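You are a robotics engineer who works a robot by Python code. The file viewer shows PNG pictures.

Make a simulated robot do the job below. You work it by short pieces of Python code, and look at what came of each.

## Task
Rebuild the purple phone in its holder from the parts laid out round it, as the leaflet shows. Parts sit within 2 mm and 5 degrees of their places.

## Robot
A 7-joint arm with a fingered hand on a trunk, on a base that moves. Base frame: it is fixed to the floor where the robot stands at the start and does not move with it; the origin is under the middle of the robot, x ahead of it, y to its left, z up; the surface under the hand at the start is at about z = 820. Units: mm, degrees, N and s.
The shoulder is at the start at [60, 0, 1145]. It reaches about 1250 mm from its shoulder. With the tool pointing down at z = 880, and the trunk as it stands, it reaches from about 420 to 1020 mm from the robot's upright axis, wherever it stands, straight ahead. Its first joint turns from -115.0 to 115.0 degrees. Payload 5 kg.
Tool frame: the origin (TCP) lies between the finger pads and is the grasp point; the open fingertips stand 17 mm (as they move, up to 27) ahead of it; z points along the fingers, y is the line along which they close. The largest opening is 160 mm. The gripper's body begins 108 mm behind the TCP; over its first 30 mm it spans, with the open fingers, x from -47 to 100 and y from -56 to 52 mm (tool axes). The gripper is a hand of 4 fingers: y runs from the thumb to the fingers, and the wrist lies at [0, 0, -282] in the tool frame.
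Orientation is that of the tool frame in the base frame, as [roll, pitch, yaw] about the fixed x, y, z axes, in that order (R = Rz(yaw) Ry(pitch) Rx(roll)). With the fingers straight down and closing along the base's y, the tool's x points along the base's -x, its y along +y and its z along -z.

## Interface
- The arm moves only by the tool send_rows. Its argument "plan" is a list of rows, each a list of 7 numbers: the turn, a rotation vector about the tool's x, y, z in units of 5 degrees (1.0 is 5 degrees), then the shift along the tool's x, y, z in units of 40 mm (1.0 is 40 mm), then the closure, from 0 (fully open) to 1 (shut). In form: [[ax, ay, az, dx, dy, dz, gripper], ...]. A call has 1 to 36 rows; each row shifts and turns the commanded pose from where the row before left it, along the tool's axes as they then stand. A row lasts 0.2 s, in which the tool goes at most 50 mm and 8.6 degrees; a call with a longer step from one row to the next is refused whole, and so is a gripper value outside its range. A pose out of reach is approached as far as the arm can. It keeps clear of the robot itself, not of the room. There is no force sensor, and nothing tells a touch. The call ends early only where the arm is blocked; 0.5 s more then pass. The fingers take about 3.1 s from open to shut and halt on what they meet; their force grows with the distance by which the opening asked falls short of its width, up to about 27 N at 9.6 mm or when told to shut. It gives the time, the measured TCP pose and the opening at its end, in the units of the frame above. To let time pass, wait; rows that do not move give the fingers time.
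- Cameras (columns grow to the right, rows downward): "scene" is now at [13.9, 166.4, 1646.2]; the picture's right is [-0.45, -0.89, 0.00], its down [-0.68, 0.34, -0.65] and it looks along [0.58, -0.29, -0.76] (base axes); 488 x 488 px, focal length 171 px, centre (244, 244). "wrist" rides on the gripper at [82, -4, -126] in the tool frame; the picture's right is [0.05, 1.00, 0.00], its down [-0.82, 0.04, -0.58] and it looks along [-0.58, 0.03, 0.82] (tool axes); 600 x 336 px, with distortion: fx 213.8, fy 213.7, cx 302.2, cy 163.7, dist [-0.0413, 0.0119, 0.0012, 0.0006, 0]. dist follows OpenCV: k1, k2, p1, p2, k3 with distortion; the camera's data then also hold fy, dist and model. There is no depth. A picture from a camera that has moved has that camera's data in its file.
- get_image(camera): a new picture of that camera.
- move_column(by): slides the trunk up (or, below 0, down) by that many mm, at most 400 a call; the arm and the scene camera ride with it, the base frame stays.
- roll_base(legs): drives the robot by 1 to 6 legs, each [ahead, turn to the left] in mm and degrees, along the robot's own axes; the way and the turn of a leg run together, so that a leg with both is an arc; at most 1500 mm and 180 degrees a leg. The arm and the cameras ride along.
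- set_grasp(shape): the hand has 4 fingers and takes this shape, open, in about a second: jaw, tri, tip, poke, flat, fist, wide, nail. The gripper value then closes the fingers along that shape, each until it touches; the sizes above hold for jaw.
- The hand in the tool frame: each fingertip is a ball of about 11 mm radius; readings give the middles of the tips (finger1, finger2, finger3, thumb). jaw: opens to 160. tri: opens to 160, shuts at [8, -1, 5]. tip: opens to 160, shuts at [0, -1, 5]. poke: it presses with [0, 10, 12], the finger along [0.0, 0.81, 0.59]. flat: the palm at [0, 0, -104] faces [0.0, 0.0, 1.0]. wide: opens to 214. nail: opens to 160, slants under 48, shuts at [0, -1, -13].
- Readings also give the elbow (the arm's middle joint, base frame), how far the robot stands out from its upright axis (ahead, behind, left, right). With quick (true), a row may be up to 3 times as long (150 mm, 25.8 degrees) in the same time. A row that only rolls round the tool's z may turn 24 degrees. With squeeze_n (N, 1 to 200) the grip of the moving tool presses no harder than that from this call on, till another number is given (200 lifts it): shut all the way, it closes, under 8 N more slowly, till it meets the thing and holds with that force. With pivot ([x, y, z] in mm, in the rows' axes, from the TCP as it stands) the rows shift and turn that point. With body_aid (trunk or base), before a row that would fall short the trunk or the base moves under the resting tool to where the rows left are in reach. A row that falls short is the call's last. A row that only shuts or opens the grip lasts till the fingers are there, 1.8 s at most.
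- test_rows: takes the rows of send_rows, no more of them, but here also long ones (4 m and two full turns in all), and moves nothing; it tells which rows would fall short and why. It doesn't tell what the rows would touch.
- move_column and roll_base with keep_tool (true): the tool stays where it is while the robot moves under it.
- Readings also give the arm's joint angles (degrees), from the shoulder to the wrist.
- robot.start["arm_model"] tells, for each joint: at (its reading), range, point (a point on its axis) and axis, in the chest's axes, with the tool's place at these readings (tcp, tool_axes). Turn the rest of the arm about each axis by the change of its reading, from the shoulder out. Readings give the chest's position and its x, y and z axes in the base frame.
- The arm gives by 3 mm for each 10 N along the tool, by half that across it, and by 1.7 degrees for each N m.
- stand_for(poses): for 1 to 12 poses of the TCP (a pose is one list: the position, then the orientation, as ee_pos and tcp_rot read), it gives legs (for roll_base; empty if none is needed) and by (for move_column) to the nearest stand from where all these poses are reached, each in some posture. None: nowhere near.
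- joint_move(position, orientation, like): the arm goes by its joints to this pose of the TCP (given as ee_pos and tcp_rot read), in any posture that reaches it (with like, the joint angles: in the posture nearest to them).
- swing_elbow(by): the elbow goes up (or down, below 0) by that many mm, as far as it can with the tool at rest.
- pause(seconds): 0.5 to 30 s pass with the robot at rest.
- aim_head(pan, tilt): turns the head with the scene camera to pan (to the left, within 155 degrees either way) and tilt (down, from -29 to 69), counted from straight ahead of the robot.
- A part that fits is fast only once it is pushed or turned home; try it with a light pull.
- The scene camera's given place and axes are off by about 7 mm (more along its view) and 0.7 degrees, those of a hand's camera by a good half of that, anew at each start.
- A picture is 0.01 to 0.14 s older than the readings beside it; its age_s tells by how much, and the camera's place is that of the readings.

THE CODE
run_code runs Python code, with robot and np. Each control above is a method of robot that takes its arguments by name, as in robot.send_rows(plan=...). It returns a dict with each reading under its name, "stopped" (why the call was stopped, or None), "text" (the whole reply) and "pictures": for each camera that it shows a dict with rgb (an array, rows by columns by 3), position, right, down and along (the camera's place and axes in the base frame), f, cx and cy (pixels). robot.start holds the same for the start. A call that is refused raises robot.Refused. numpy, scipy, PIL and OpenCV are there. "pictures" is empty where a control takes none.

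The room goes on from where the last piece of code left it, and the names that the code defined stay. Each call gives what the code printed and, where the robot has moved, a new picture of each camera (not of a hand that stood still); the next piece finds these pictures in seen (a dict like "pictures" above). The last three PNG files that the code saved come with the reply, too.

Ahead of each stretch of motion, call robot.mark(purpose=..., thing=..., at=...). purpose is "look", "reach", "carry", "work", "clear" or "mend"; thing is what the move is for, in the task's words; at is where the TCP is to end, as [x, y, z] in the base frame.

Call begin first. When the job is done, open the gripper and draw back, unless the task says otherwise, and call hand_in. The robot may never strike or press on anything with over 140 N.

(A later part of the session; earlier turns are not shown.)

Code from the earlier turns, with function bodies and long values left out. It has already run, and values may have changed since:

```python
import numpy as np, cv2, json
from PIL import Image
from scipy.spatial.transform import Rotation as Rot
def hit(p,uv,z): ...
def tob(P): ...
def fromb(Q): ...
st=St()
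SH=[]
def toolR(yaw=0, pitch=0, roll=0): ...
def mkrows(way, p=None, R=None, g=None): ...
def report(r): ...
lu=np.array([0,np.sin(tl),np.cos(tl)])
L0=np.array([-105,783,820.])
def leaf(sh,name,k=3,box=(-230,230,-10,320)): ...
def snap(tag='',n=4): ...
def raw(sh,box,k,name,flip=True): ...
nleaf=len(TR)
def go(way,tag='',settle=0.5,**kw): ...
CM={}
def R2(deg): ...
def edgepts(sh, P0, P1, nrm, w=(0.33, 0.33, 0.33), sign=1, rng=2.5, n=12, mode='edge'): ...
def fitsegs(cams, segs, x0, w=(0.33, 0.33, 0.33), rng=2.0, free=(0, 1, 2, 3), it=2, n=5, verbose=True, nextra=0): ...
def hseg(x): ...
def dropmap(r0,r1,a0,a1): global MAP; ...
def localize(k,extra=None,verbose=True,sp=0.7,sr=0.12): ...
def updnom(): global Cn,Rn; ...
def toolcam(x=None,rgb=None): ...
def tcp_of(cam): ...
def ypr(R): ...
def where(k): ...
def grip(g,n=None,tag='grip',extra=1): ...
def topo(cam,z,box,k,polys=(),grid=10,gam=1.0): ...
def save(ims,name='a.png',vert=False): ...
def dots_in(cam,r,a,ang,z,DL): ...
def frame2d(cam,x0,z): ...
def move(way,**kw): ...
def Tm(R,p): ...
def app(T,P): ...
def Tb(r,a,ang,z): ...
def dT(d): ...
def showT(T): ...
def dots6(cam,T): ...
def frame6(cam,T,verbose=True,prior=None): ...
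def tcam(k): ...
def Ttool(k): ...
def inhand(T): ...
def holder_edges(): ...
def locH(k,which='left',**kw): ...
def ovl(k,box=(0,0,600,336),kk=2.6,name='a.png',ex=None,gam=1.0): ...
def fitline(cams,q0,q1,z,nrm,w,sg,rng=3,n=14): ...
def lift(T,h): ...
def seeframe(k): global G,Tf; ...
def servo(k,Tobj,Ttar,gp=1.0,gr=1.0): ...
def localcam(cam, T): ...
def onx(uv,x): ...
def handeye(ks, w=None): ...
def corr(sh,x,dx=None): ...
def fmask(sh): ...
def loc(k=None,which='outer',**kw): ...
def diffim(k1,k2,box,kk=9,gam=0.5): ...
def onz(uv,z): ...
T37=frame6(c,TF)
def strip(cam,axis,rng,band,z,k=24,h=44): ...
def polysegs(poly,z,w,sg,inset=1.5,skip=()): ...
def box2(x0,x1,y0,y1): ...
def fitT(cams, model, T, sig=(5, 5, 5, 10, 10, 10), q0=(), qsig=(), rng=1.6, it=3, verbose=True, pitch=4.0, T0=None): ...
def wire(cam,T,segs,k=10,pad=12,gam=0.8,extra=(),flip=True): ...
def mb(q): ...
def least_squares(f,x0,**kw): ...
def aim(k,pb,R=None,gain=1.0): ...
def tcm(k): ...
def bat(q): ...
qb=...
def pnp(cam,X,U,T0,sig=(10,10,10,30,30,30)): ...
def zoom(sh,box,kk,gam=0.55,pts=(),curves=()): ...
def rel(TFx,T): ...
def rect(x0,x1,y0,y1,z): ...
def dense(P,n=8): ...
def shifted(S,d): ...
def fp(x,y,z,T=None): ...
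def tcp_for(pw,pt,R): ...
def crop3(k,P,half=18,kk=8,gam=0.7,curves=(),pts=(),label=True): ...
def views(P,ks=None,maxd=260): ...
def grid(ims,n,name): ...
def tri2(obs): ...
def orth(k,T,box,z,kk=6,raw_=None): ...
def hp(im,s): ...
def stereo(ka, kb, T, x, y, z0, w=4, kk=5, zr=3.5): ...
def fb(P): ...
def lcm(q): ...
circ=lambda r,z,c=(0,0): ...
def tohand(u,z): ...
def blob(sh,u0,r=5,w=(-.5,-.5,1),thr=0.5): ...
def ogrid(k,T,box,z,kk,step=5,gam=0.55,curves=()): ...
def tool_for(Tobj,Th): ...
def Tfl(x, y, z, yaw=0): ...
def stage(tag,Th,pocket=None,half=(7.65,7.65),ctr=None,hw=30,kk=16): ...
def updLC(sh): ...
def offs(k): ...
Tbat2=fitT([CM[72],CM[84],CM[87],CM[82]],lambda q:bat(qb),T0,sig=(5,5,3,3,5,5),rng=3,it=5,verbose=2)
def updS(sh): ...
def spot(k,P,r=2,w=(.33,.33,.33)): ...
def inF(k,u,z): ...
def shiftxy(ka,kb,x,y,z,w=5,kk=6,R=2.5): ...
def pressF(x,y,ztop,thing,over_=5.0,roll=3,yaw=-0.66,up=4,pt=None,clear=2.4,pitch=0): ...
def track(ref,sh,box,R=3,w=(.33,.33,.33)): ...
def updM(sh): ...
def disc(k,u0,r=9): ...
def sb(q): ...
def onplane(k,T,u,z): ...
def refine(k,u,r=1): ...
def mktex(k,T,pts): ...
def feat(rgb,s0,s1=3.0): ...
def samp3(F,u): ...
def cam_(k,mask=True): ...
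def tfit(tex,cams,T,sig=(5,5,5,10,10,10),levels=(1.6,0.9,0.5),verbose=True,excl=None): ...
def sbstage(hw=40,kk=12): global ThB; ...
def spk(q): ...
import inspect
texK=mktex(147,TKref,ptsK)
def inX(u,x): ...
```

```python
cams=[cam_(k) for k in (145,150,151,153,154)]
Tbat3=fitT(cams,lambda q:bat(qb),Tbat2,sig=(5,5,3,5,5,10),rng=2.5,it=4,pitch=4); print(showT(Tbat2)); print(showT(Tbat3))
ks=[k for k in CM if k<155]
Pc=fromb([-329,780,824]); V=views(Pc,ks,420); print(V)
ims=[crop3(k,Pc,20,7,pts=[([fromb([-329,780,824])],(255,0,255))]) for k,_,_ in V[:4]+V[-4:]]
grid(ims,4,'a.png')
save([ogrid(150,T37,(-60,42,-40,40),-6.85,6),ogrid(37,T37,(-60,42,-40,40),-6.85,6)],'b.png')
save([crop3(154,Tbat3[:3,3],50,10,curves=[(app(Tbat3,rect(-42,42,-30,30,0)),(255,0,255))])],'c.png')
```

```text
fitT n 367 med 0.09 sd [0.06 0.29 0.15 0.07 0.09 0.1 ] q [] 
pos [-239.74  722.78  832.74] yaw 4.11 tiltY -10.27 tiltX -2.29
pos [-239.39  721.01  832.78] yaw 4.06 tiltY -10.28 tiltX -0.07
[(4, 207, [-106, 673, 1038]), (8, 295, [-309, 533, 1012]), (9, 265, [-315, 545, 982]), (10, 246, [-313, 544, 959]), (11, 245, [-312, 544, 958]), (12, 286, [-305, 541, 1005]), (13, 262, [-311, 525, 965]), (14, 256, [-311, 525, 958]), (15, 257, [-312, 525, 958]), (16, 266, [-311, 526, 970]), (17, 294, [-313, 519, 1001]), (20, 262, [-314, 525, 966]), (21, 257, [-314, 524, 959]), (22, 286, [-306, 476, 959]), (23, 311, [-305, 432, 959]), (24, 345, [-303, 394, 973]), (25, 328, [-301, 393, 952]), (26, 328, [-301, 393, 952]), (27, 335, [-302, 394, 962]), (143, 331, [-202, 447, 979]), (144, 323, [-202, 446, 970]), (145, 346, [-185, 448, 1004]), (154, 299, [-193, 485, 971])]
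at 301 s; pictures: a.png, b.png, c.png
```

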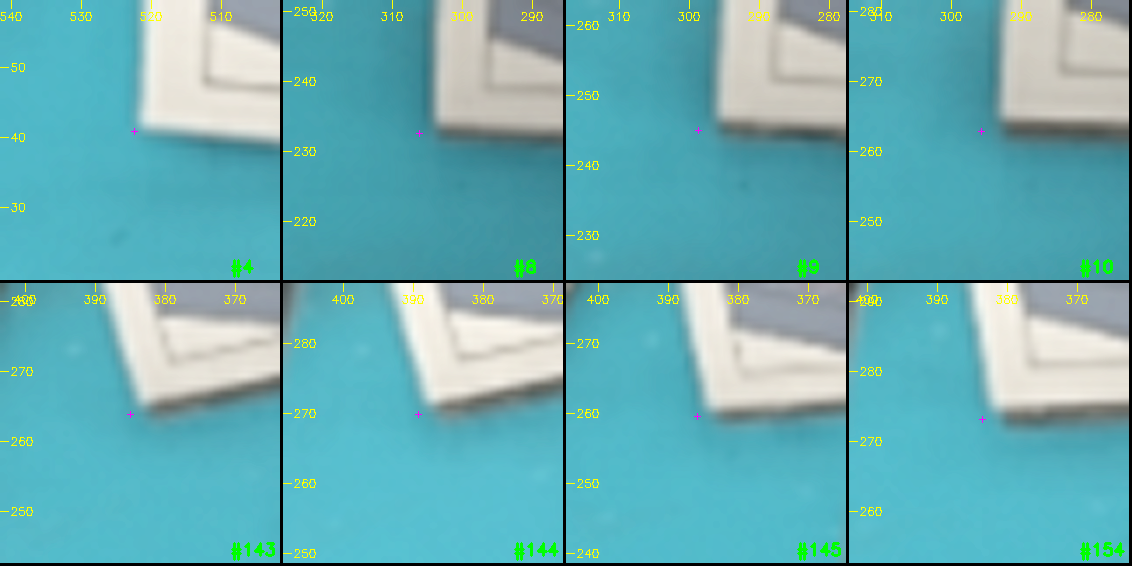

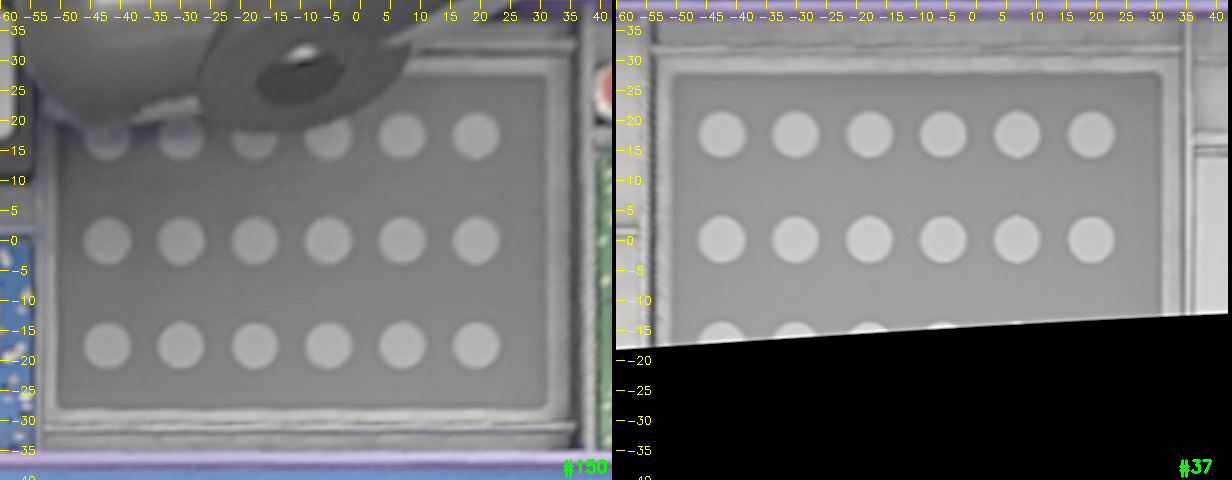

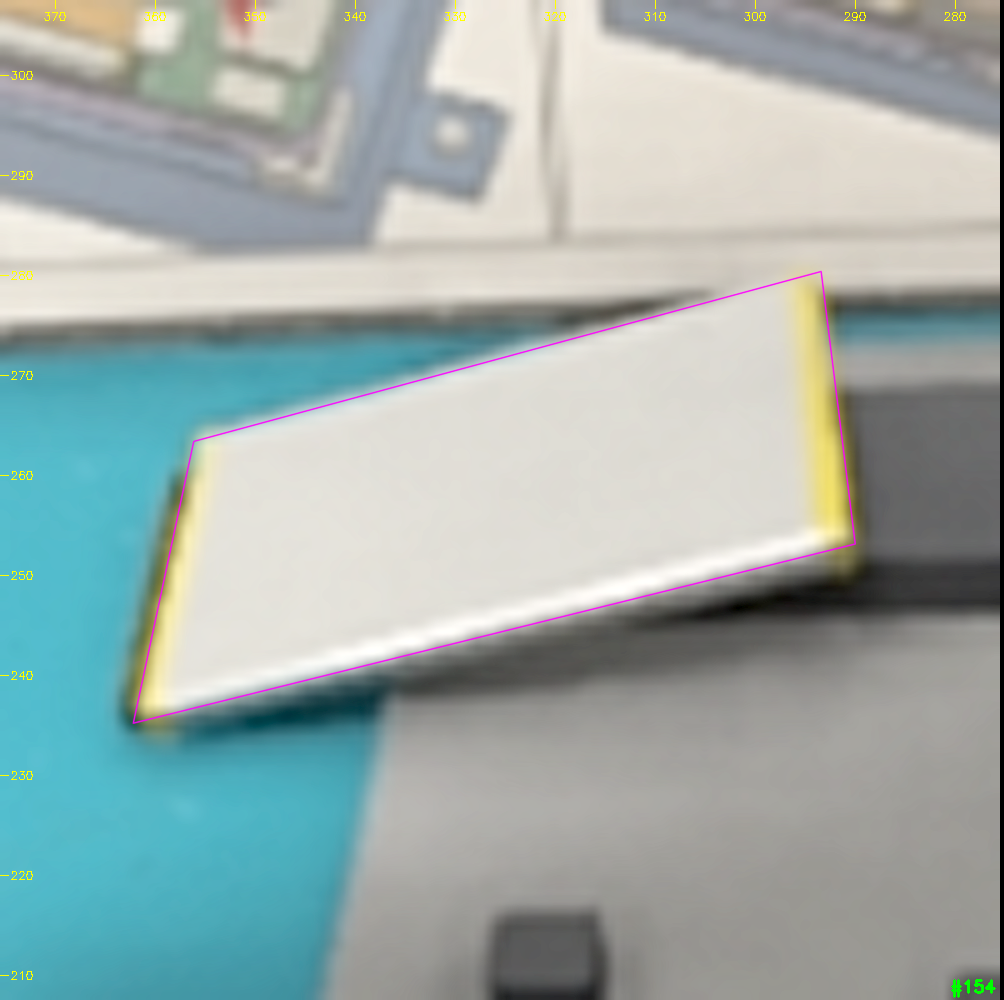

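```python
P_,res=tri2({4:(521.7,41.3),8:(304,233.3),10:(293,264.5),154:(382,274.5),145:(384,260.5)}); print('leaflet corner',tob(P_).round(1),res,L0,lu)
p1=st.p+fromb([0,0,14]); p2=fromb([-196,580,893])
robot.mark(purpose='clear',thing='speaker',at=[float(v) for v in p2])
sh=go([(p1,None,None,5),(p2,toolR(10,0,2),None,12)],'lift off speaker',settle=0)
robot.mark(purpose='reach',thing='battery',at=[float(v) for v in fromb([-235.4,721.3,840])])
r=robot.set_grasp(shape='tri'); st.last=r; st.g=0.0; st.shape='tri'
report(r); sh=snap('tri open'); k=loc(None,'outer'); print(r['fingertips'])
TKf=tfit(texK,[cam_(k)],Tfl(-67.8,19.2,-2.3),sig=(5,5,0.5,3,3,10)); print(rel(T37,TKf))
Image.fromarray(ogrid(k,T37,(-86,-44,-42,42),-3,11)).save('a.png')
```

```text
leaflet corner [-325.9  779.4  826.3] {4: [-0.5, -0.1], 8: [-0.2, 0.1], 10: [-0.1, -0.3], 154: [0.1, 0.0], 145: [0.4, 0.2]} [-105.  783.  820.] [0.        0.5       0.8660254]
t 302.8 stopped None | bench [-195.4  577.9  893.3] err(b) [ 0.6 -2.1  0.3] rot err [ 0.1  -0.01  0.2 ] open 28.3 j [19.3, 30.3, 11.4, 121.0, -7.9, 29.1, -75.9]
shot 155 lift off speaker
t 303.7 stopped None | bench [-195.1  578.   892.9] err(b) [ 0.9 -2.  -0.1] rot err [ 0.1  -0.01  0.3 ] open 159.2 j [19.2, 30.3, 11.3, 121.0, -7.9, 29.1, -75.7]
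loc 156 [ 0.01  0.23  0.63  0.08 -0.06  0.11] +- [0.15 0.15 0.09 0.04 0.03 0.02] n 17 leaf 5 med 0.3 edges 179 0.07
TCP(vision) [-196.51  579.74  893.75] [ 9.6  -0.02  1.99] | cmd [-196.  580.  893.] [10. -0.  2.] | diff [-0.51 -0.26  0.75] | read-vis [ 1.42 -1.76 -0.85]
[[29.2, 92.0, 5.7], [-0.6, 85.4, 7.5], [-29.3, 124.5, -14.9], [-0.1, -90.3, 6.1]]
tfit n [2346] ncc 0.973 sd [0.03 0.15 0.39 0.66 1.14 0.32]
in frame: [-67.68  18.77  -3.02] ang [-0.4  -0.95 -2.36]
at 304 s; pictures: scene, wrist, a.png
```

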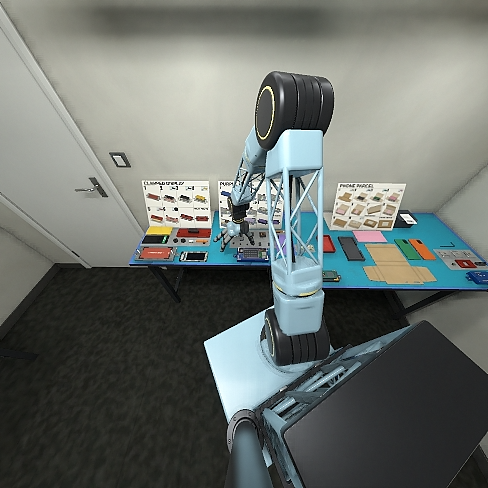

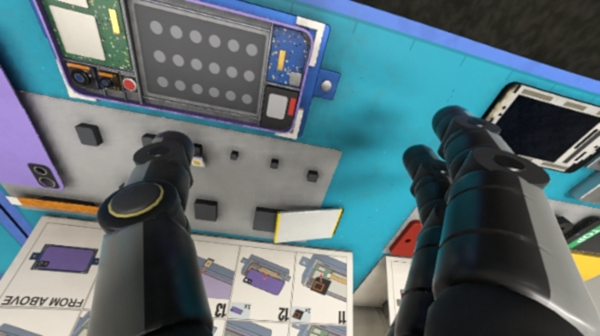

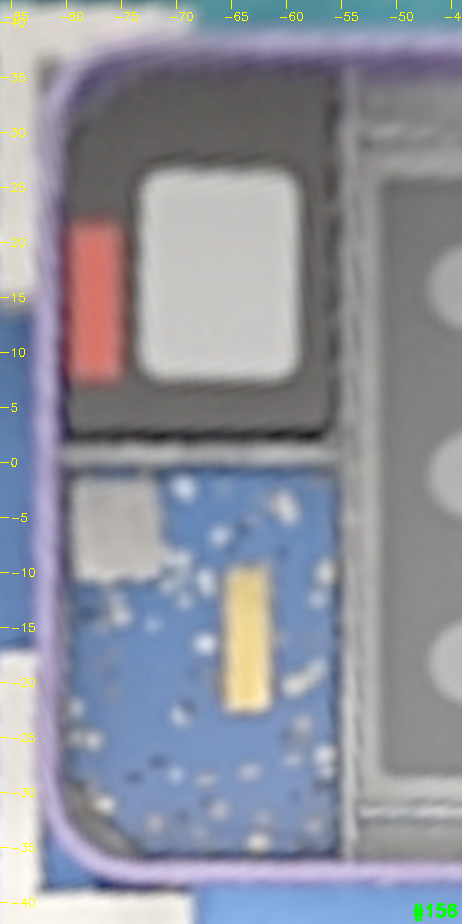

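```python
Rb_=toolR(94,-7,1.0)
cB=app(Tbat3,np.array([4.0,0,0])); print(tob(cB))
# tool point midway between ball centres
pg=tcp_for(np.r_[cB[:2],834.6],[0,-1.6,5.0],Rb_); print('grasp tcp',tob(pg))
off=fromb([1.0,-0.5,-0.5])-fromb([0,0,0])
ph=pg+fromb([0,-1,17])+off
way=[(fromb([-215,660,890]),toolR(60,-3,1.5),0.4,14,8),(ph+fromb([0,-6,12]),Rb_,0.565,14,8),(ph,Rb_,0.565,7)]
rows,_,_,_=mkrows(way); print(len(rows)); print(robot.test_rows(plan=rows)['text'][:400])
sh=go(way,'hover battery',settle=0.5)
k=loc(None,'outer'); print(st.last['fingertips'])
raw(SH[k],(0,0,600,336),2,'b.png');
```

```text
[-235.46767424  721.2852472   833.49827482]
grasp tcp [-235.97333254  719.73370049  839.58969062]
14
every row is in reach
fingertips at the last pose, as now bent (base frame): [[650.0, -104.0, 856.0], [667.0, -79.0, 850.0], [643.0, -34.0, 870.0], [829.0, -147.0, 849.0]]
t 307.5 stopped None | bench [-233.5  717.8  856.7] err(b) [ 1.4 -0.4  0.6] rot err [0.08 0.1  0.2 ] open 68.5 j [24.4, 48.1, 25.5, 95.7, -34.9, 47.9, -137.8]
shot 157 hover battery
loc 157 [ 1.03 -0.21  0.2  -0.01  0.18  0.14] +- [0.2  0.17 0.14 0.04 0.05 0.04] n 7 leaf 0 med 0.2 edges 49 0.09
TCP(vision) [-236.6   720.46  856.34] [93.72 -6.97  1.2 ] | cmd [-234.97  718.23  856.09] [94. -7.  1.] | diff [-1.63  2.22  0.25] | read-vis [ 3.08 -2.64  0.36]
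[[30.0, 42.9, 7.3], [0.1, 43.7, 7.0], [-30.5, 122.6, -14.3], [0.0, -48.1, 4.0]]
at 308 s; pictures: scene, wrist, b.png
```

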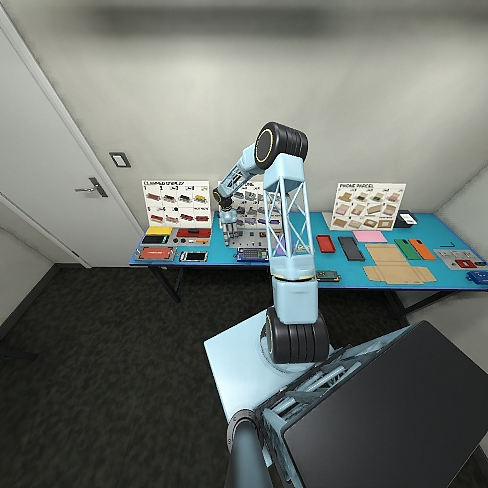

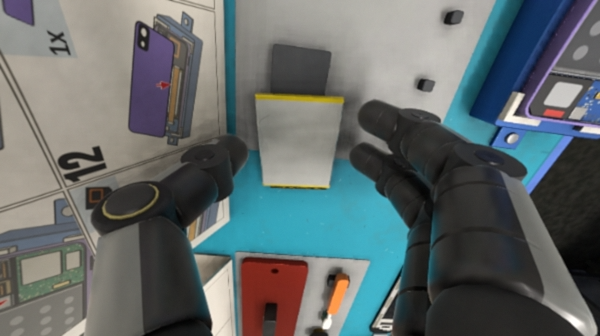

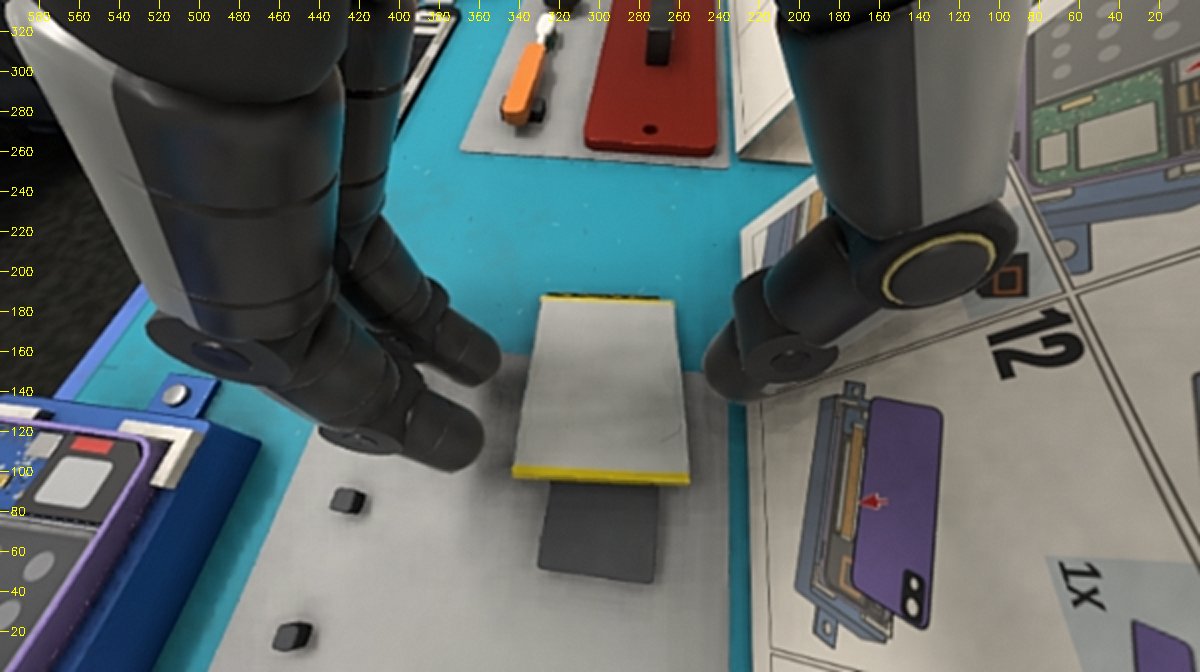

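```python
Tbat4,qb4=fitT([cam_(157),cam_(154),cam_(156),cam_(151)],bat,Tbat3,sig=(5,5,3,5,5,10),q0=qb,qsig=(2,2,2,2),rng=2.5,it=4,pitch=4); print(showT(Tbat4))
Tb5=fitT([cam_(157)],lambda q:bat(qb4),Tbat4,sig=(5,5,3,5,5,10),rng=2,it=3,pitch=4); print(showT(Tb5))
L_,W_=qb4[:2]
save([crop3(157,Tbat4[:3,3],62,8,curves=[(app(Tbat4,rect(-L_/2,L_/2,-W_/2,W_/2,0)),(255,0,255)),(app(Tbat4,rect(-L_/2,L_/2,-W_/2,W_/2,-4.5)),(0,255,0))])],'a.png')
```

```text
fitT n 297 med 0.1 sd [0.81 0.04 0.05 0.09 0.11 0.08] q [ 84.16  59.11 -38.66  38.16] 
pos [-239.42  721.17  832.7 ] yaw 3.92 tiltY -10.38 tiltX 0.42
fitT n 75 med 0.09 sd [0.11 0.05 0.18 0.33 0.15 0.12] q [] 
pos [-239.57  721.33  832.45] yaw 4.11 tiltY -9.93 tiltX -1.20
at 308 s; pictures: a.png
```

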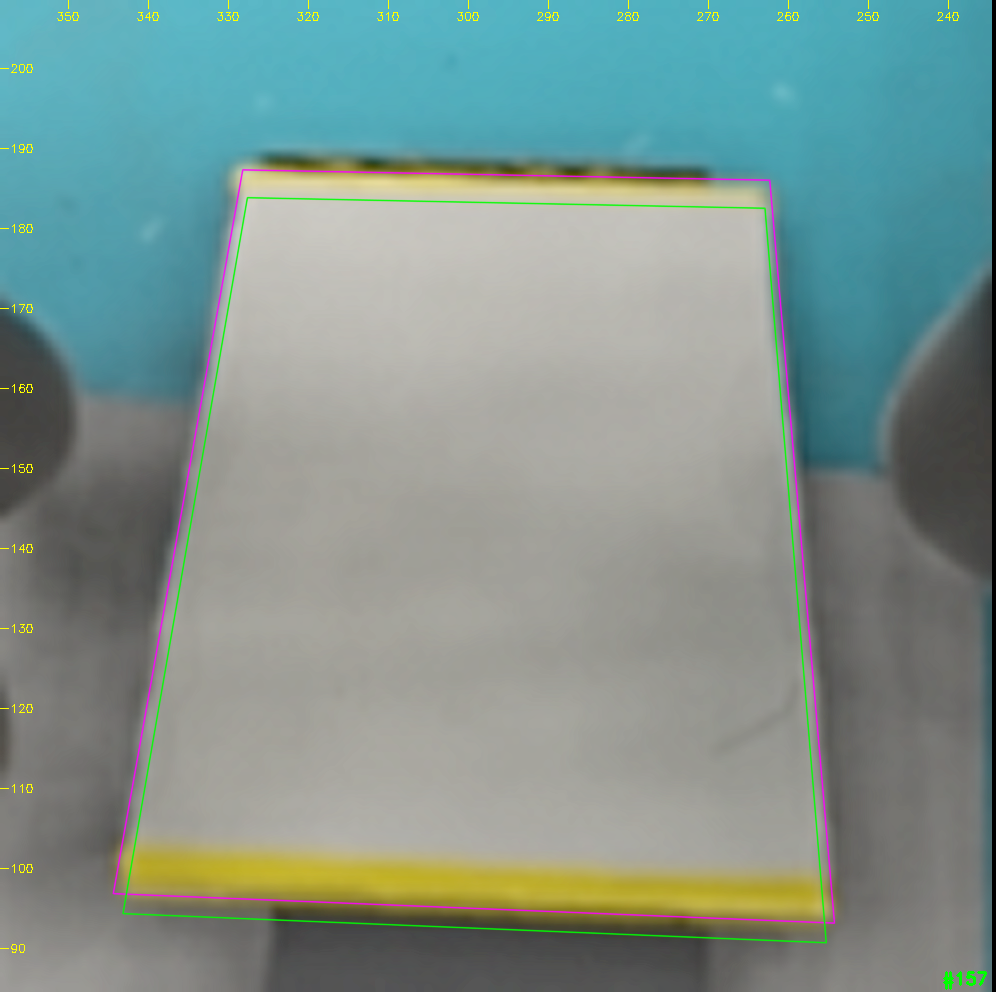

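```python
pc,Rc=aim(157,[-235.8,719.7,839.8],toolR(94,-7,1.2))
sh=go([(pc,Rc,None,4)],'down at battery',settle=0.5)
k=loc(None,'outer'); print(st.last['fingertips'])
Tb5=fitT([cam_(k)],lambda q:bat(qb4),Tbat4,sig=(5,5,3,5,5,10),rng=2,it=3,pitch=4); print(showT(Tb5))
print('balls in battery frame',app(np.linalg.inv(Tbat4)@Ttool(k),np.array(st.last['fingertips'])).round(1).tolist())
print('balls bench',[tob(p).round(1).tolist() for p in app(Ttool(k),np.array(st.last['fingertips']))])
raw(SH[k],(200,60,440,230),5,'b.png');
```

```text
t 309.4 stopped None | bench [-232.9  717.6  840.8] err(b) [1.3 0.1 1.2] rot err [ 0.01 -0.03 -0.02] open 69.7 j [24.2, 49.2, 25.0, 95.9, -35.7, 46.6, -137.6]
shot 158 down at battery
loc 158 [ 0.42 -0.29  0.23 -0.    0.19  0.14] +- [0.2  0.27 0.16 0.09 0.06 0.06] n 5 leaf 0 med 0.19 edges 40 0.1
TCP(vision) [-235.9   719.04  840.9 ] [94.32 -7.01  1.12] | cmd [-234.17  717.48  839.55] [94.28 -7.03  1.  ] | diff [-1.73  1.56  1.35] | read-vis [ 3.05 -1.45 -0.1 ]
[[29.6, 44.8, 6.0], [0.2, 45.3, 6.7], [-30.4, 124.6, -15.5], [0.0, -48.1, 4.0]]
fitT n 75 med 0.18 sd [0.1  0.05 0.15 0.31 0.13 0.11] q [] 
pos [-239.96  721.07  832.31] yaw 4.27 tiltY -9.64 tiltX -1.02
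balls in battery frame [[34.3, -47.1, 0.9], [5.0, -47.8, 1.9], [-23.6, -126.7, 27.9], [4.2, 45.7, 2.3]]
balls bench [[-202.6, 676.5, 839.4], [-231.6, 673.8, 835.2], [-258.8, 592.7, 855.0], [-238.9, 767.0, 836.0]]
at 309 s; pictures: scene, wrist, b.png
```

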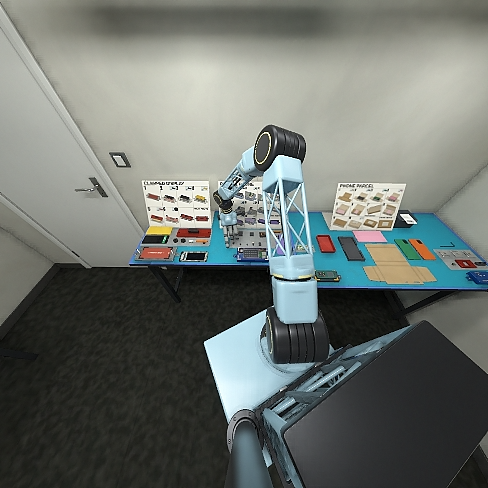

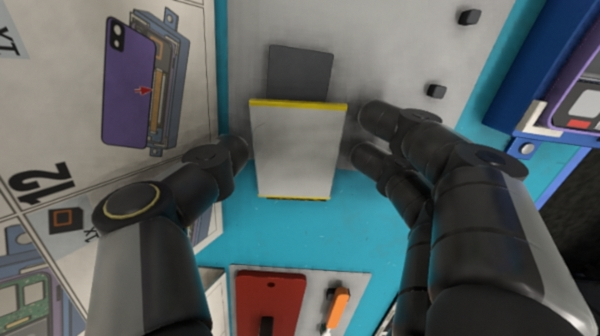

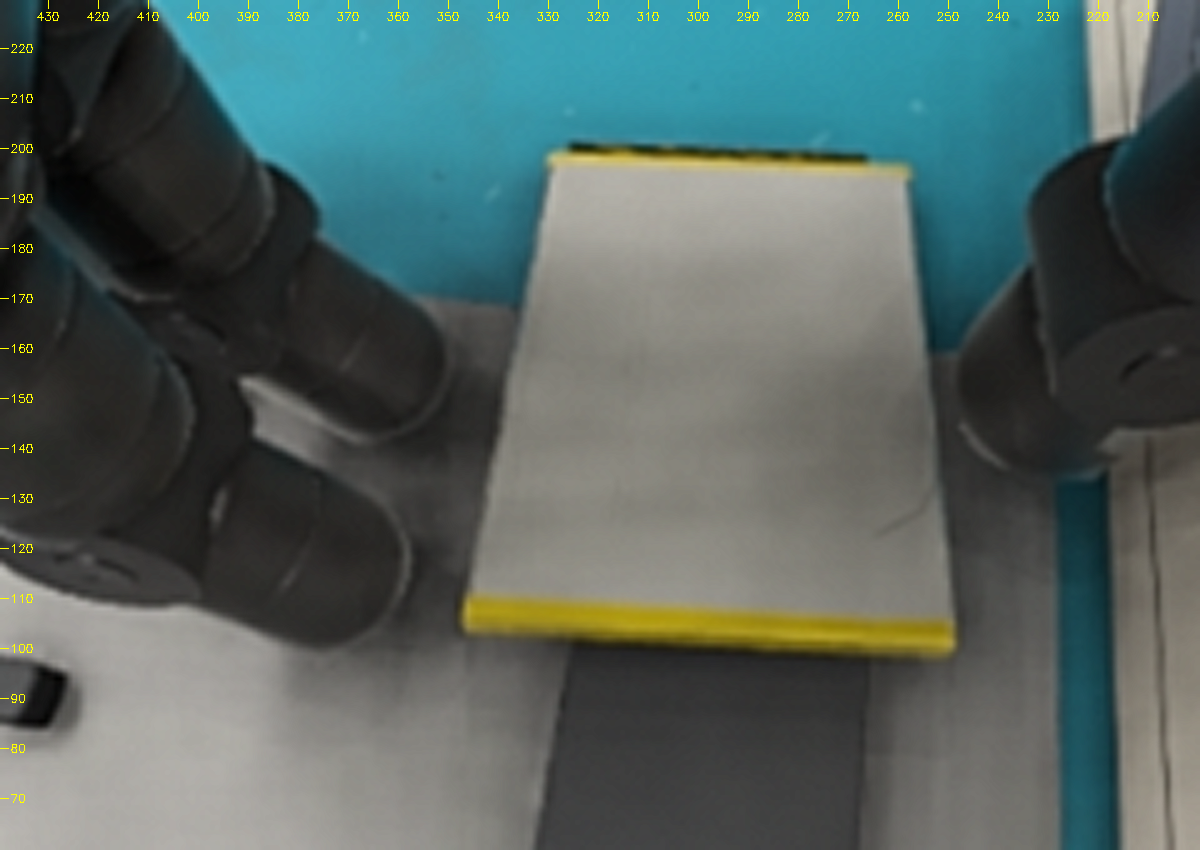

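```python
r=move([(st.p+fromb([0,0.6,-1.8]),None,None,2)])
sh=grip(1.0,6,'grip battery',1)
r=robot.pause(seconds=0.6); st.last=r; sh=snap('gripped'); k=loc(None,'outer'); print(r['opening'],r['fingertips'])
Tb5=fitT([cam_(k)],lambda q:bat(qb4),Tb5,sig=(5,5,3,5,5,10),rng=3,it=4,pitch=4); print(showT(Tb5))
print('balls in battery frame',app(np.linalg.inv(Tb5)@Ttool(k),np.array(st.last['fingertips'])).round(1).tolist())
raw(SH[k],(200,60,440,230),5,'b.png');
```

```text
t 310.9 stopped None | bench [-231.5  718.9  839.6] err(b) [2.7 0.9 1.8] rot err [-0.08 -0.13 -0.13] open 61.6 j [24.3, 49.4, 25.0, 95.6, -35.6, 46.8, -137.8]
tips [[30.7, 36.2, 7.6], [0.4, 41.1, 7.0], [-30.4, 124.6, -15.5], [0.6, -46.8, 4.7]]
shot 159 grip battery
loc 160 [ 1.07 -0.35  0.09  0.09  0.18  0.11] +- [0.2  0.28 0.17 0.09 0.06 0.07] n 4 leaf 0 med 0.17 edges 40 0.11
TCP(vision) [-235.43  719.74  840.68] [94.4  -6.98  1.45] | cmd [-234.17  718.08  837.75] [94.28 -7.03  1.  ] | diff [-1.26  1.66  2.93] | read-vis [ 3.73 -1.79  0.12]
58.4 [[30.4, 33.3, 7.2], [-0.2, 37.3, 6.8], [-30.4, 124.6, -15.5], [0.6, -46.8, 4.7]]
fitT n 62 med 0.12 sd [0.14 0.07 0.22 0.32 0.17 0.14] q [] 
pos [-241.66  723.5   831.26] yaw 8.53 tiltY -8.54 tiltX -2.21
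balls in battery frame [[34.7, -40.3, 0.1], [3.9, -42.1, 1.4], [-31.7, -127.2, 24.4], [10.7, 41.7, 3.7]]
at 312 s; pictures: scene, wrist, b.png
```

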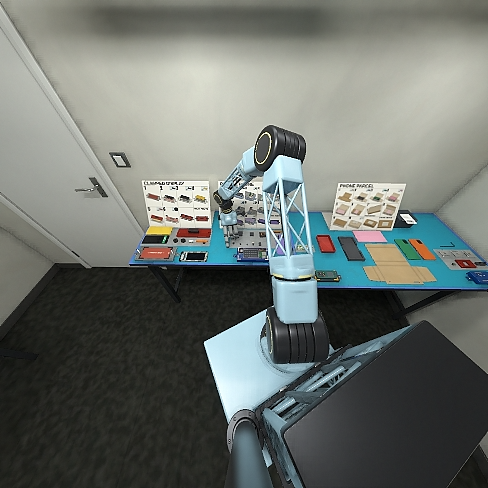

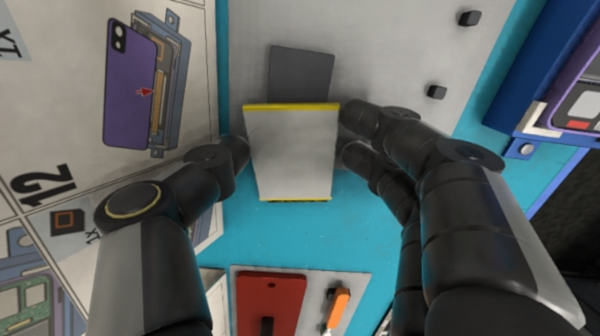

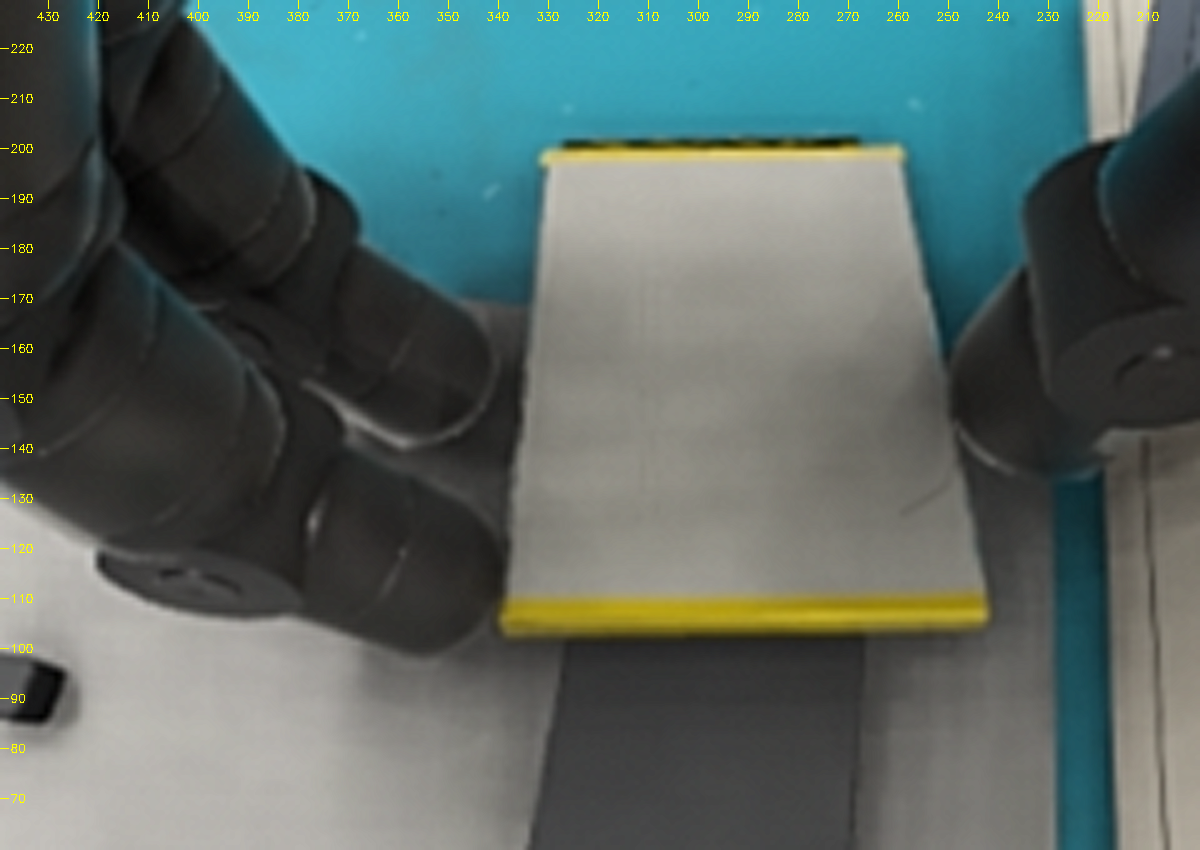

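```python
sh=go([(st.p+fromb([0,0,2.3]),None,None,1.2)],'unload',settle=0.8)
k=loc(None,'outer'); print(st.last['opening'],st.last['fingertips'])
Tb5=fitT([cam_(k)],lambda q:bat(qb4),Tb5,sig=(5,5,3,5,5,10),rng=3,it=4,pitch=4); print(showT(Tb5))
print('balls in battery frame',app(np.linalg.inv(Tb5)@Ttool(k),np.array(st.last['fingertips'])).round(1).tolist())
raw(SH[k],(200,60,440,230),5,'b.png');
```

```text
t 313.3 stopped None | bench [-233.   718.6  839. ] err(b) [ 1.1  0.5 -1.1] rot err [ 0.11 -0.03 -0.02] open 55.4 j [24.2, 49.3, 25.0, 95.8, -35.7, 46.7, -137.7]
shot 161 unload
loc 161 [ 0.82 -0.05  0.69 -0.07  0.08  0.06] +- [0.21 0.28 0.16 0.09 0.06 0.08] n 5 leaf 0 med 0.19 edges 39 0.07
TCP(vision) [-235.24  720.41  841.19] [94.26 -6.86  1.08] | cmd [-234.17  718.08  840.05] [94.28 -7.03  1.  ] | diff [-1.07  2.33  1.13] | read-vis [ 2.21 -1.78 -2.19]
55.4 [[30.1, 30.1, 6.0], [-0.1, 33.0, 5.8], [-29.8, 102.7, 1.3], [0.2, -46.8, 3.6]]
fitT n 56 med 0.15 sd [0.18 0.11 0.3  0.35 0.23 0.17] q [] 
pos [-241.76  724.87  831.77] yaw 9.65 tiltY -8.54 tiltX -2.58
balls in battery frame [[34.0, -38.5, 0.9], [3.7, -38.6, 2.0], [-32.1, -105.4, 6.6], [11.4, 40.8, 5.2]]
at 313 s; pictures: scene, wrist, b.png
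```

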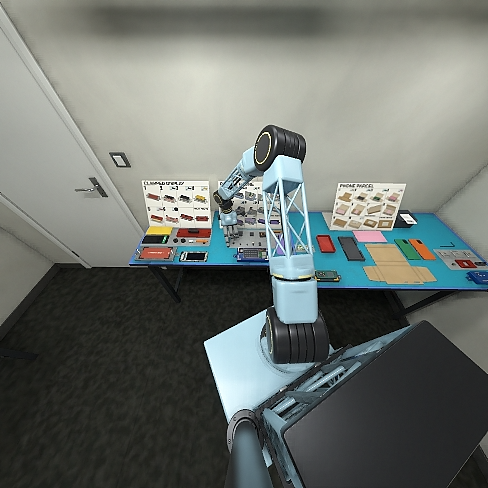

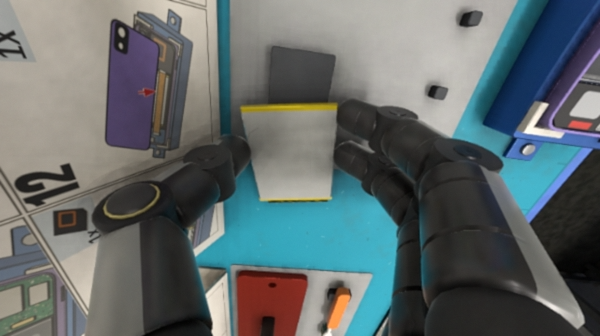

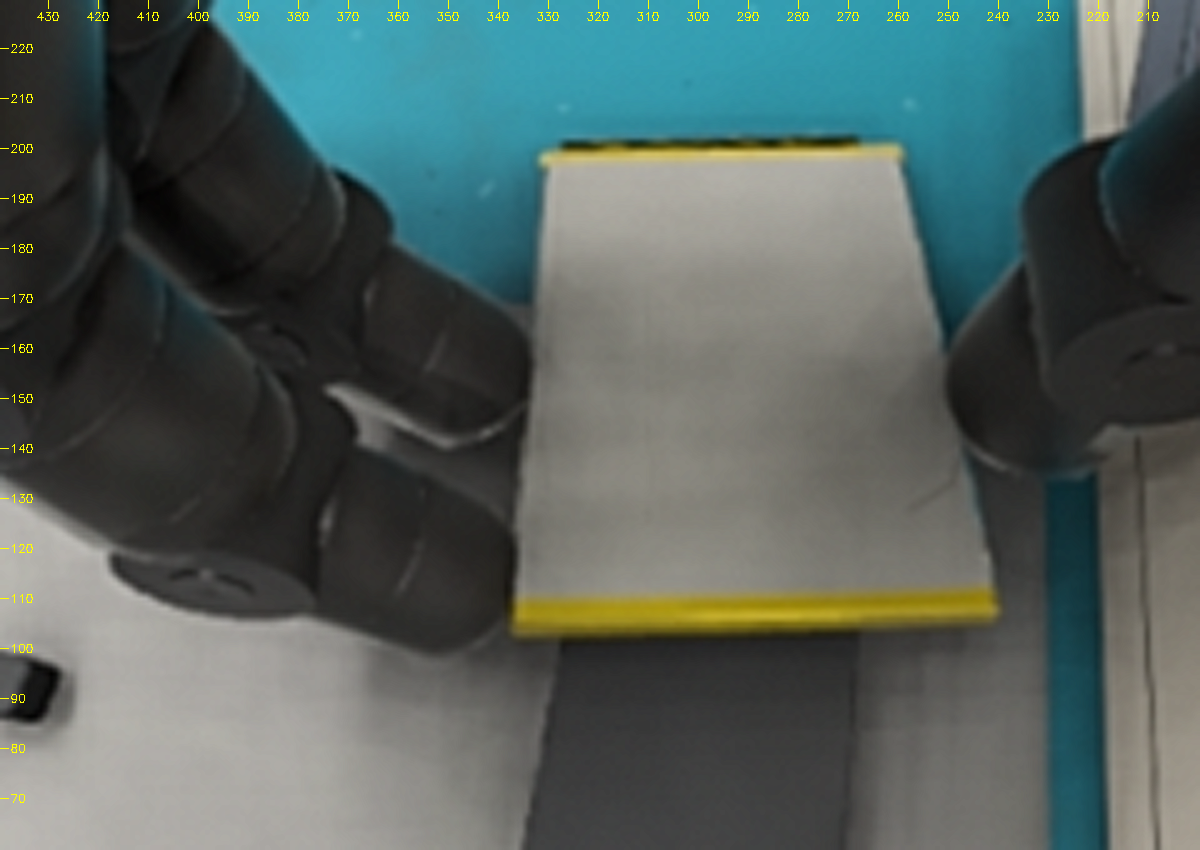

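```python
robot.mark(purpose='carry',thing='battery',at=[float(v) for v in fp(-7,0,17)])
sh=go([(st.p+fromb([0,-1,6]),None,None,2),(st.p+fromb([0,-5,16]),None,None,4)],'lift battery',settle=0.6)
k=loc(None,'outer'); print(st.last['opening'],st.last['fingertips'])
ThBat=np.linalg.inv(Ttool(161))@Tb5
ThBat=fitT([tcm(k)],lambda q:bat(qb4),ThBat,sig=(5,5,3,5,5,10),rng=3,it=4,pitch=4); print(inhand(ThBat)); print(showT(Ttool(k)@ThBat))
print('balls in battery frame',app(np.linalg.inv(ThBat),np.array(st.last['fingertips'])).round(1).tolist())
raw(SH[k],(200,60,440,230),5,'b.png');
```

```text
t 315.8 stopped None | bench [-233.4  712.7  857.5] err(b) [ 0.7 -0.4  1.4] rot err [ 0.01 -0.03 -0.02] open 55.2 j [24.5, 47.6, 25.6, 96.6, -35.1, 47.5, -137.9]
shot 162 lift battery
loc 162 [ 0.14  0.22  0.45 -0.06  0.14  0.1 ] +- [0.21 0.16 0.13 0.04 0.06 0.04] n 8 leaf 0 med 0.21 edges 56 0.14
TCP(vision) [-236.33  714.91  857.67] [94.26 -6.99  1.24] | cmd [-234.17  713.08  856.05] [94.28 -7.03  1.  ] | diff [-2.16  1.83  1.62] | read-vis [ 2.88 -2.19 -0.17]
55.2 [[30.2, 30.6, 5.6], [-0.1, 33.0, 5.8], [-29.9, 93.5, 3.8], [0.5, -45.4, 3.8]]
fitT n 56 med 0.15 sd [0.17 0.11 0.29 0.34 0.22 0.16] q [] 
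in tool: pos [-7.34 -4.97  8.98] ang [-174.6    -2.33   -0.78]
pos [-242.84  719.21  847.76] yaw 9.77 tiltY -9.18 tiltX -2.68
balls in battery frame [[34.1, -39.0, 1.5], [3.8, -38.5, 2.5], [-31.5, -96.0, 5.2], [11.8, 39.4, 5.2]]
at 316 s; pictures: scene, wrist, b.png
```

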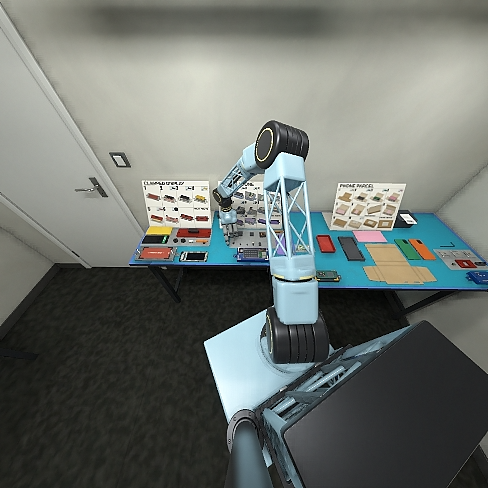

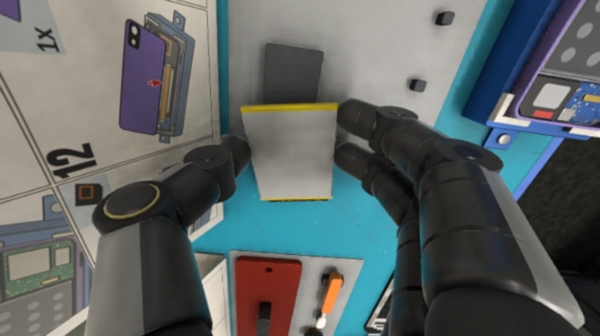

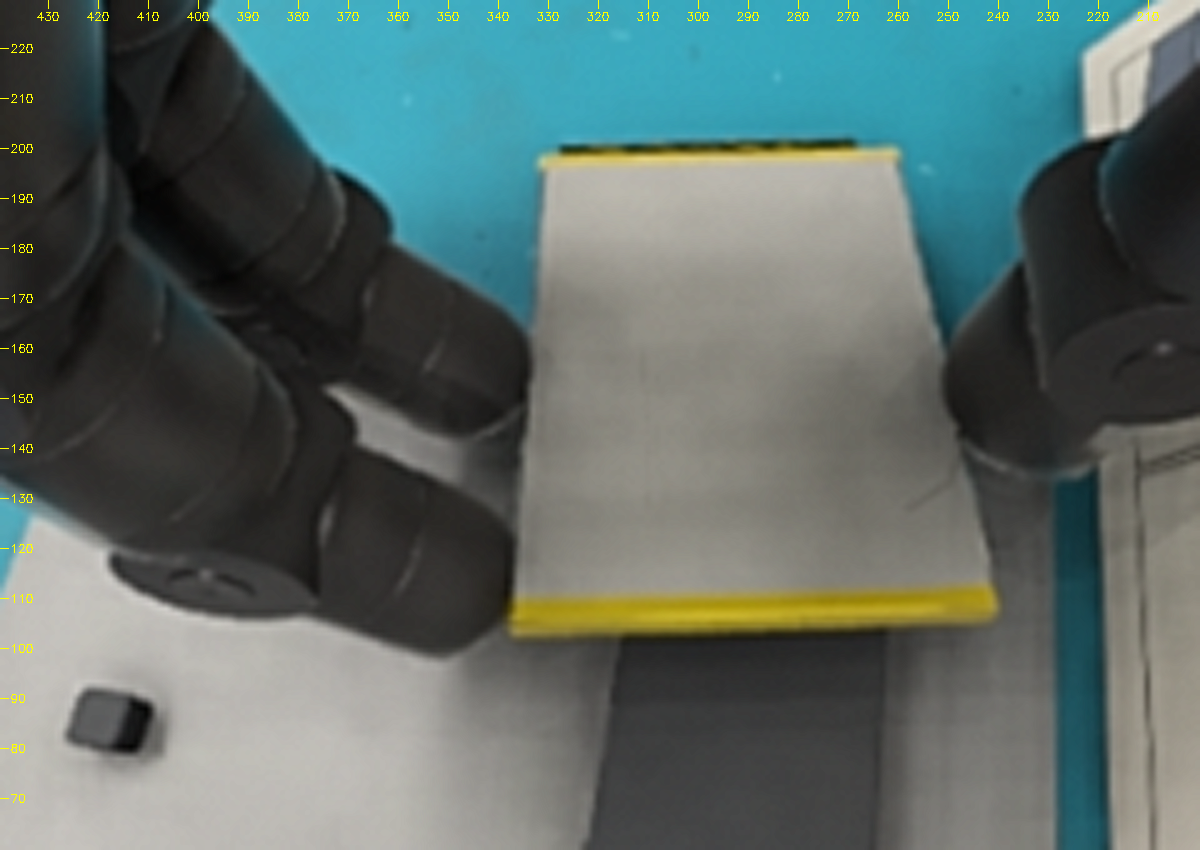

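```python
ks=[k for k in range(47,159) if k in CM]
Pl=app(Tbat4,np.array([-42,0,0.]))
V=views(Pl,ks,330); print([(k,c) for k,d,c in V])
sel=[k for k in (143,144,145,154,156,157,158) if k in [v[0] for v in V]]
ims=[ogrid(k,Tbat4,(-52,-30,-34,34),0,9,step=2) for k in sel]
save(ims,'a.png')
ims=[ogrid(k,Tbat4,(30,52,-34,34),0,9,step=2) for k in sel]
save(ims,'b.png')
```

```text
[(134, [-55, 567, 988]), (143, [-202, 447, 979]), (144, [-202, 446, 970]), (150, [-171, 485, 983]), (151, [-171, 486, 977]), (153, [-172, 486, 976]), (154, [-193, 485, 971]), (156, [-177, 502, 1013]), (157, [-172, 729, 984]), (158, [-172, 728, 969])]
at 316 s; pictures: a.png, b.png
```

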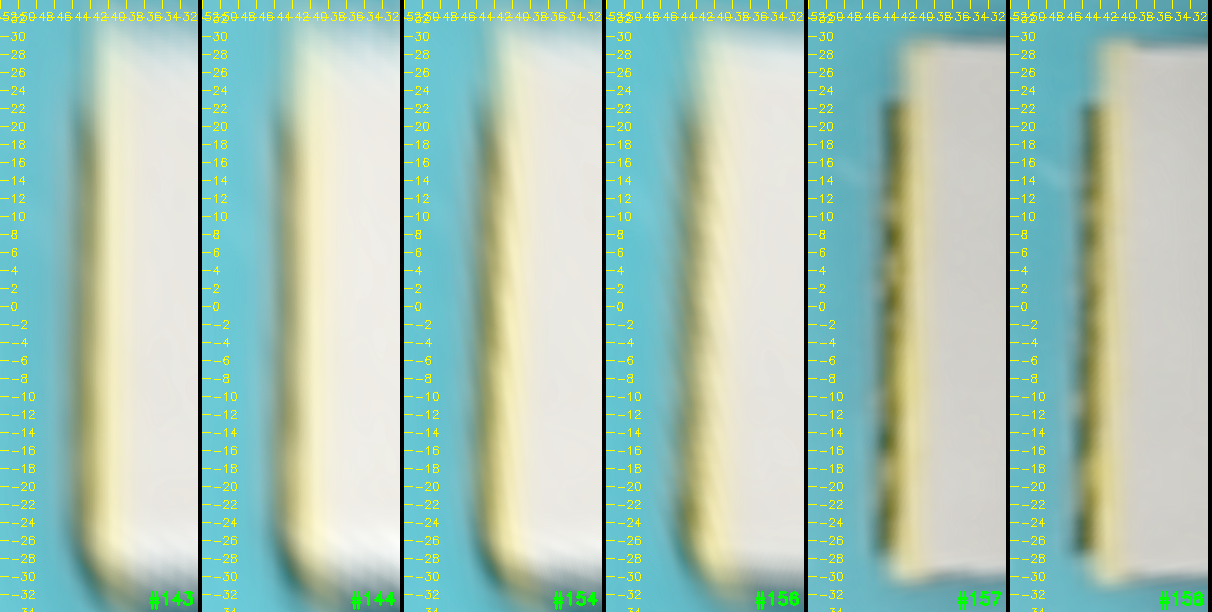

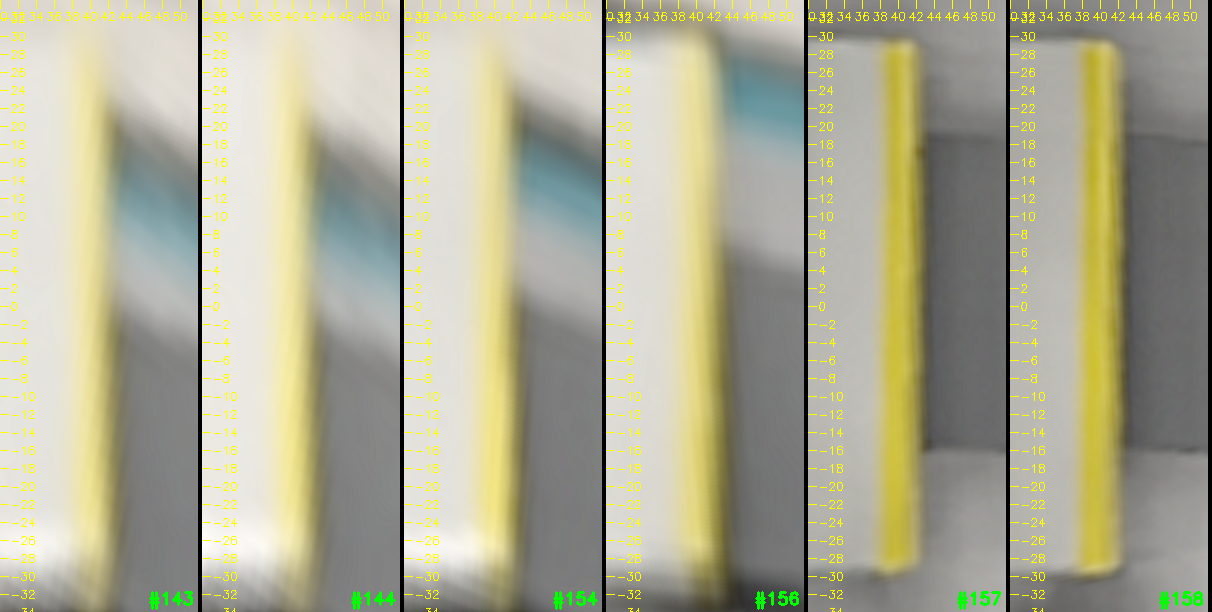

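```python
k=162
Tw=Ttool(k)@ThBat
Tw0=Tm((Tb(0,0,9.77,0)[:3,:3]@Rot.from_euler('y',-9.3,degrees=True).as_matrix()@Rot.from_euler('x',-0.6,degrees=True).as_matrix()),Tw[:3,3])
Tw1=fitT([cam_(k)],lambda q:bat(qb4),Tw0,sig=(5,5,3,0.15,5,10),rng=2,it=3,pitch=4); print(showT(Tw1))
ThBat=np.linalg.inv(Ttool(k))@Tw1; print(inhand(ThBat))
def Tbt(x,y,z,t,yaw=0,rx=0): 
    T=Tfl(x,y,z,yaw); T[:3,:3]=T[:3,:3]@Rot.from_euler('y',-t,degrees=True).as_matrix()@Rot.from_euler('x',rx,degrees=True).as_matrix(); return T
Tt=tool_for(Tbt(-10.0,0,19.5,13.5),ThBat); print(tob(Tt[:3,3]))
Rc=Tt[:3,:3]@Ttool(k)[:3,:3].T@SH[k]['cR']; pt=Tt[:3,3]+offs(k)
way=[(fromb([-222,685,888]),toolR(92,-8,1),None,12),(pt+fromb([-12,18,12]),Rc,None,20),(pt,Rc,None,8)]
sh=go(way,'battery over bay',settle=0.6)
k=loc(None,'outer'); print(st.last['opening'],st.last['fingertips'])
Th2=fitT([tcm(k)],lambda q:bat(qb4),ThBat,sig=(5,5,3,0.15,5,10),rng=2,it=3,pitch=4); print(inhand(Th2)); print(rel(T37,Ttool(k)@Th2))
save([crop3(k,(Ttool(k)@Th2)[:3,3],75,7,curves=[(app(Ttool(k)@Th2,dense(rect(-44,41.7,-29.6,29.6,0))),(255,0,255)),(app(T37,dense(rect(-52.8,33.3,-30.3,30.3,-6.85))),(255,255,0))])],'a.png')
```

```text
fitT n 56 med 0.25 sd [0.18 0.07 0.29 0.14 0.22 0.13] q [] 
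pos [-242.7   718.84  847.99] yaw 9.09 tiltY -9.30 tiltX -0.67
in tool: pos [-7.2  -4.59  8.77] ang [-175.28   -2.43    1.15]
[-115.05410592  539.51636793  885.70600216]
t 320.1 stopped None | bench [-112.3  536.9  884. ] err(b) [ 0.6 -0.8 -0.1] rot err [-0.16 -0.16  0.25] open 55.2 j [28.1, 30.3, 20.4, 126.7, -37.4, 35.1, -124.8]
shot 163 battery over bay
loc 163 [ 1.72  0.33 -0.14  0.14  0.09  0.18] +- [0.14 0.14 0.08 0.03 0.03 0.02] n 24 leaf 0 med 0.28 edges 186 0.16
TCP(vision) [-114.56  540.19  885.29] [ 84.16 -11.27   0.19] | cmd [-112.9   537.69  884.08] [ 84.46 -11.16  -0.02] | diff [-1.66  2.5   1.21] | read-vis [ 2.29 -3.27 -1.29]
55.2 [[30.2, 30.6, 5.6], [-0.1, 33.0, 5.8], [-29.9, 93.5, 3.8], [0.5, -45.4, 3.8]]
fitT n 56 med 0.28 sd [0.18 0.07 0.28 0.14 0.21 0.14] q [] 
in tool: pos [-7.12 -4.59  8.9 ] ang [-175.14   -2.74    1.  ]
in frame: [-9.36  0.7  18.97] ang [ -0.1  -14.07  -0.28]
at 320 s; pictures: scene, wrist, a.png
```

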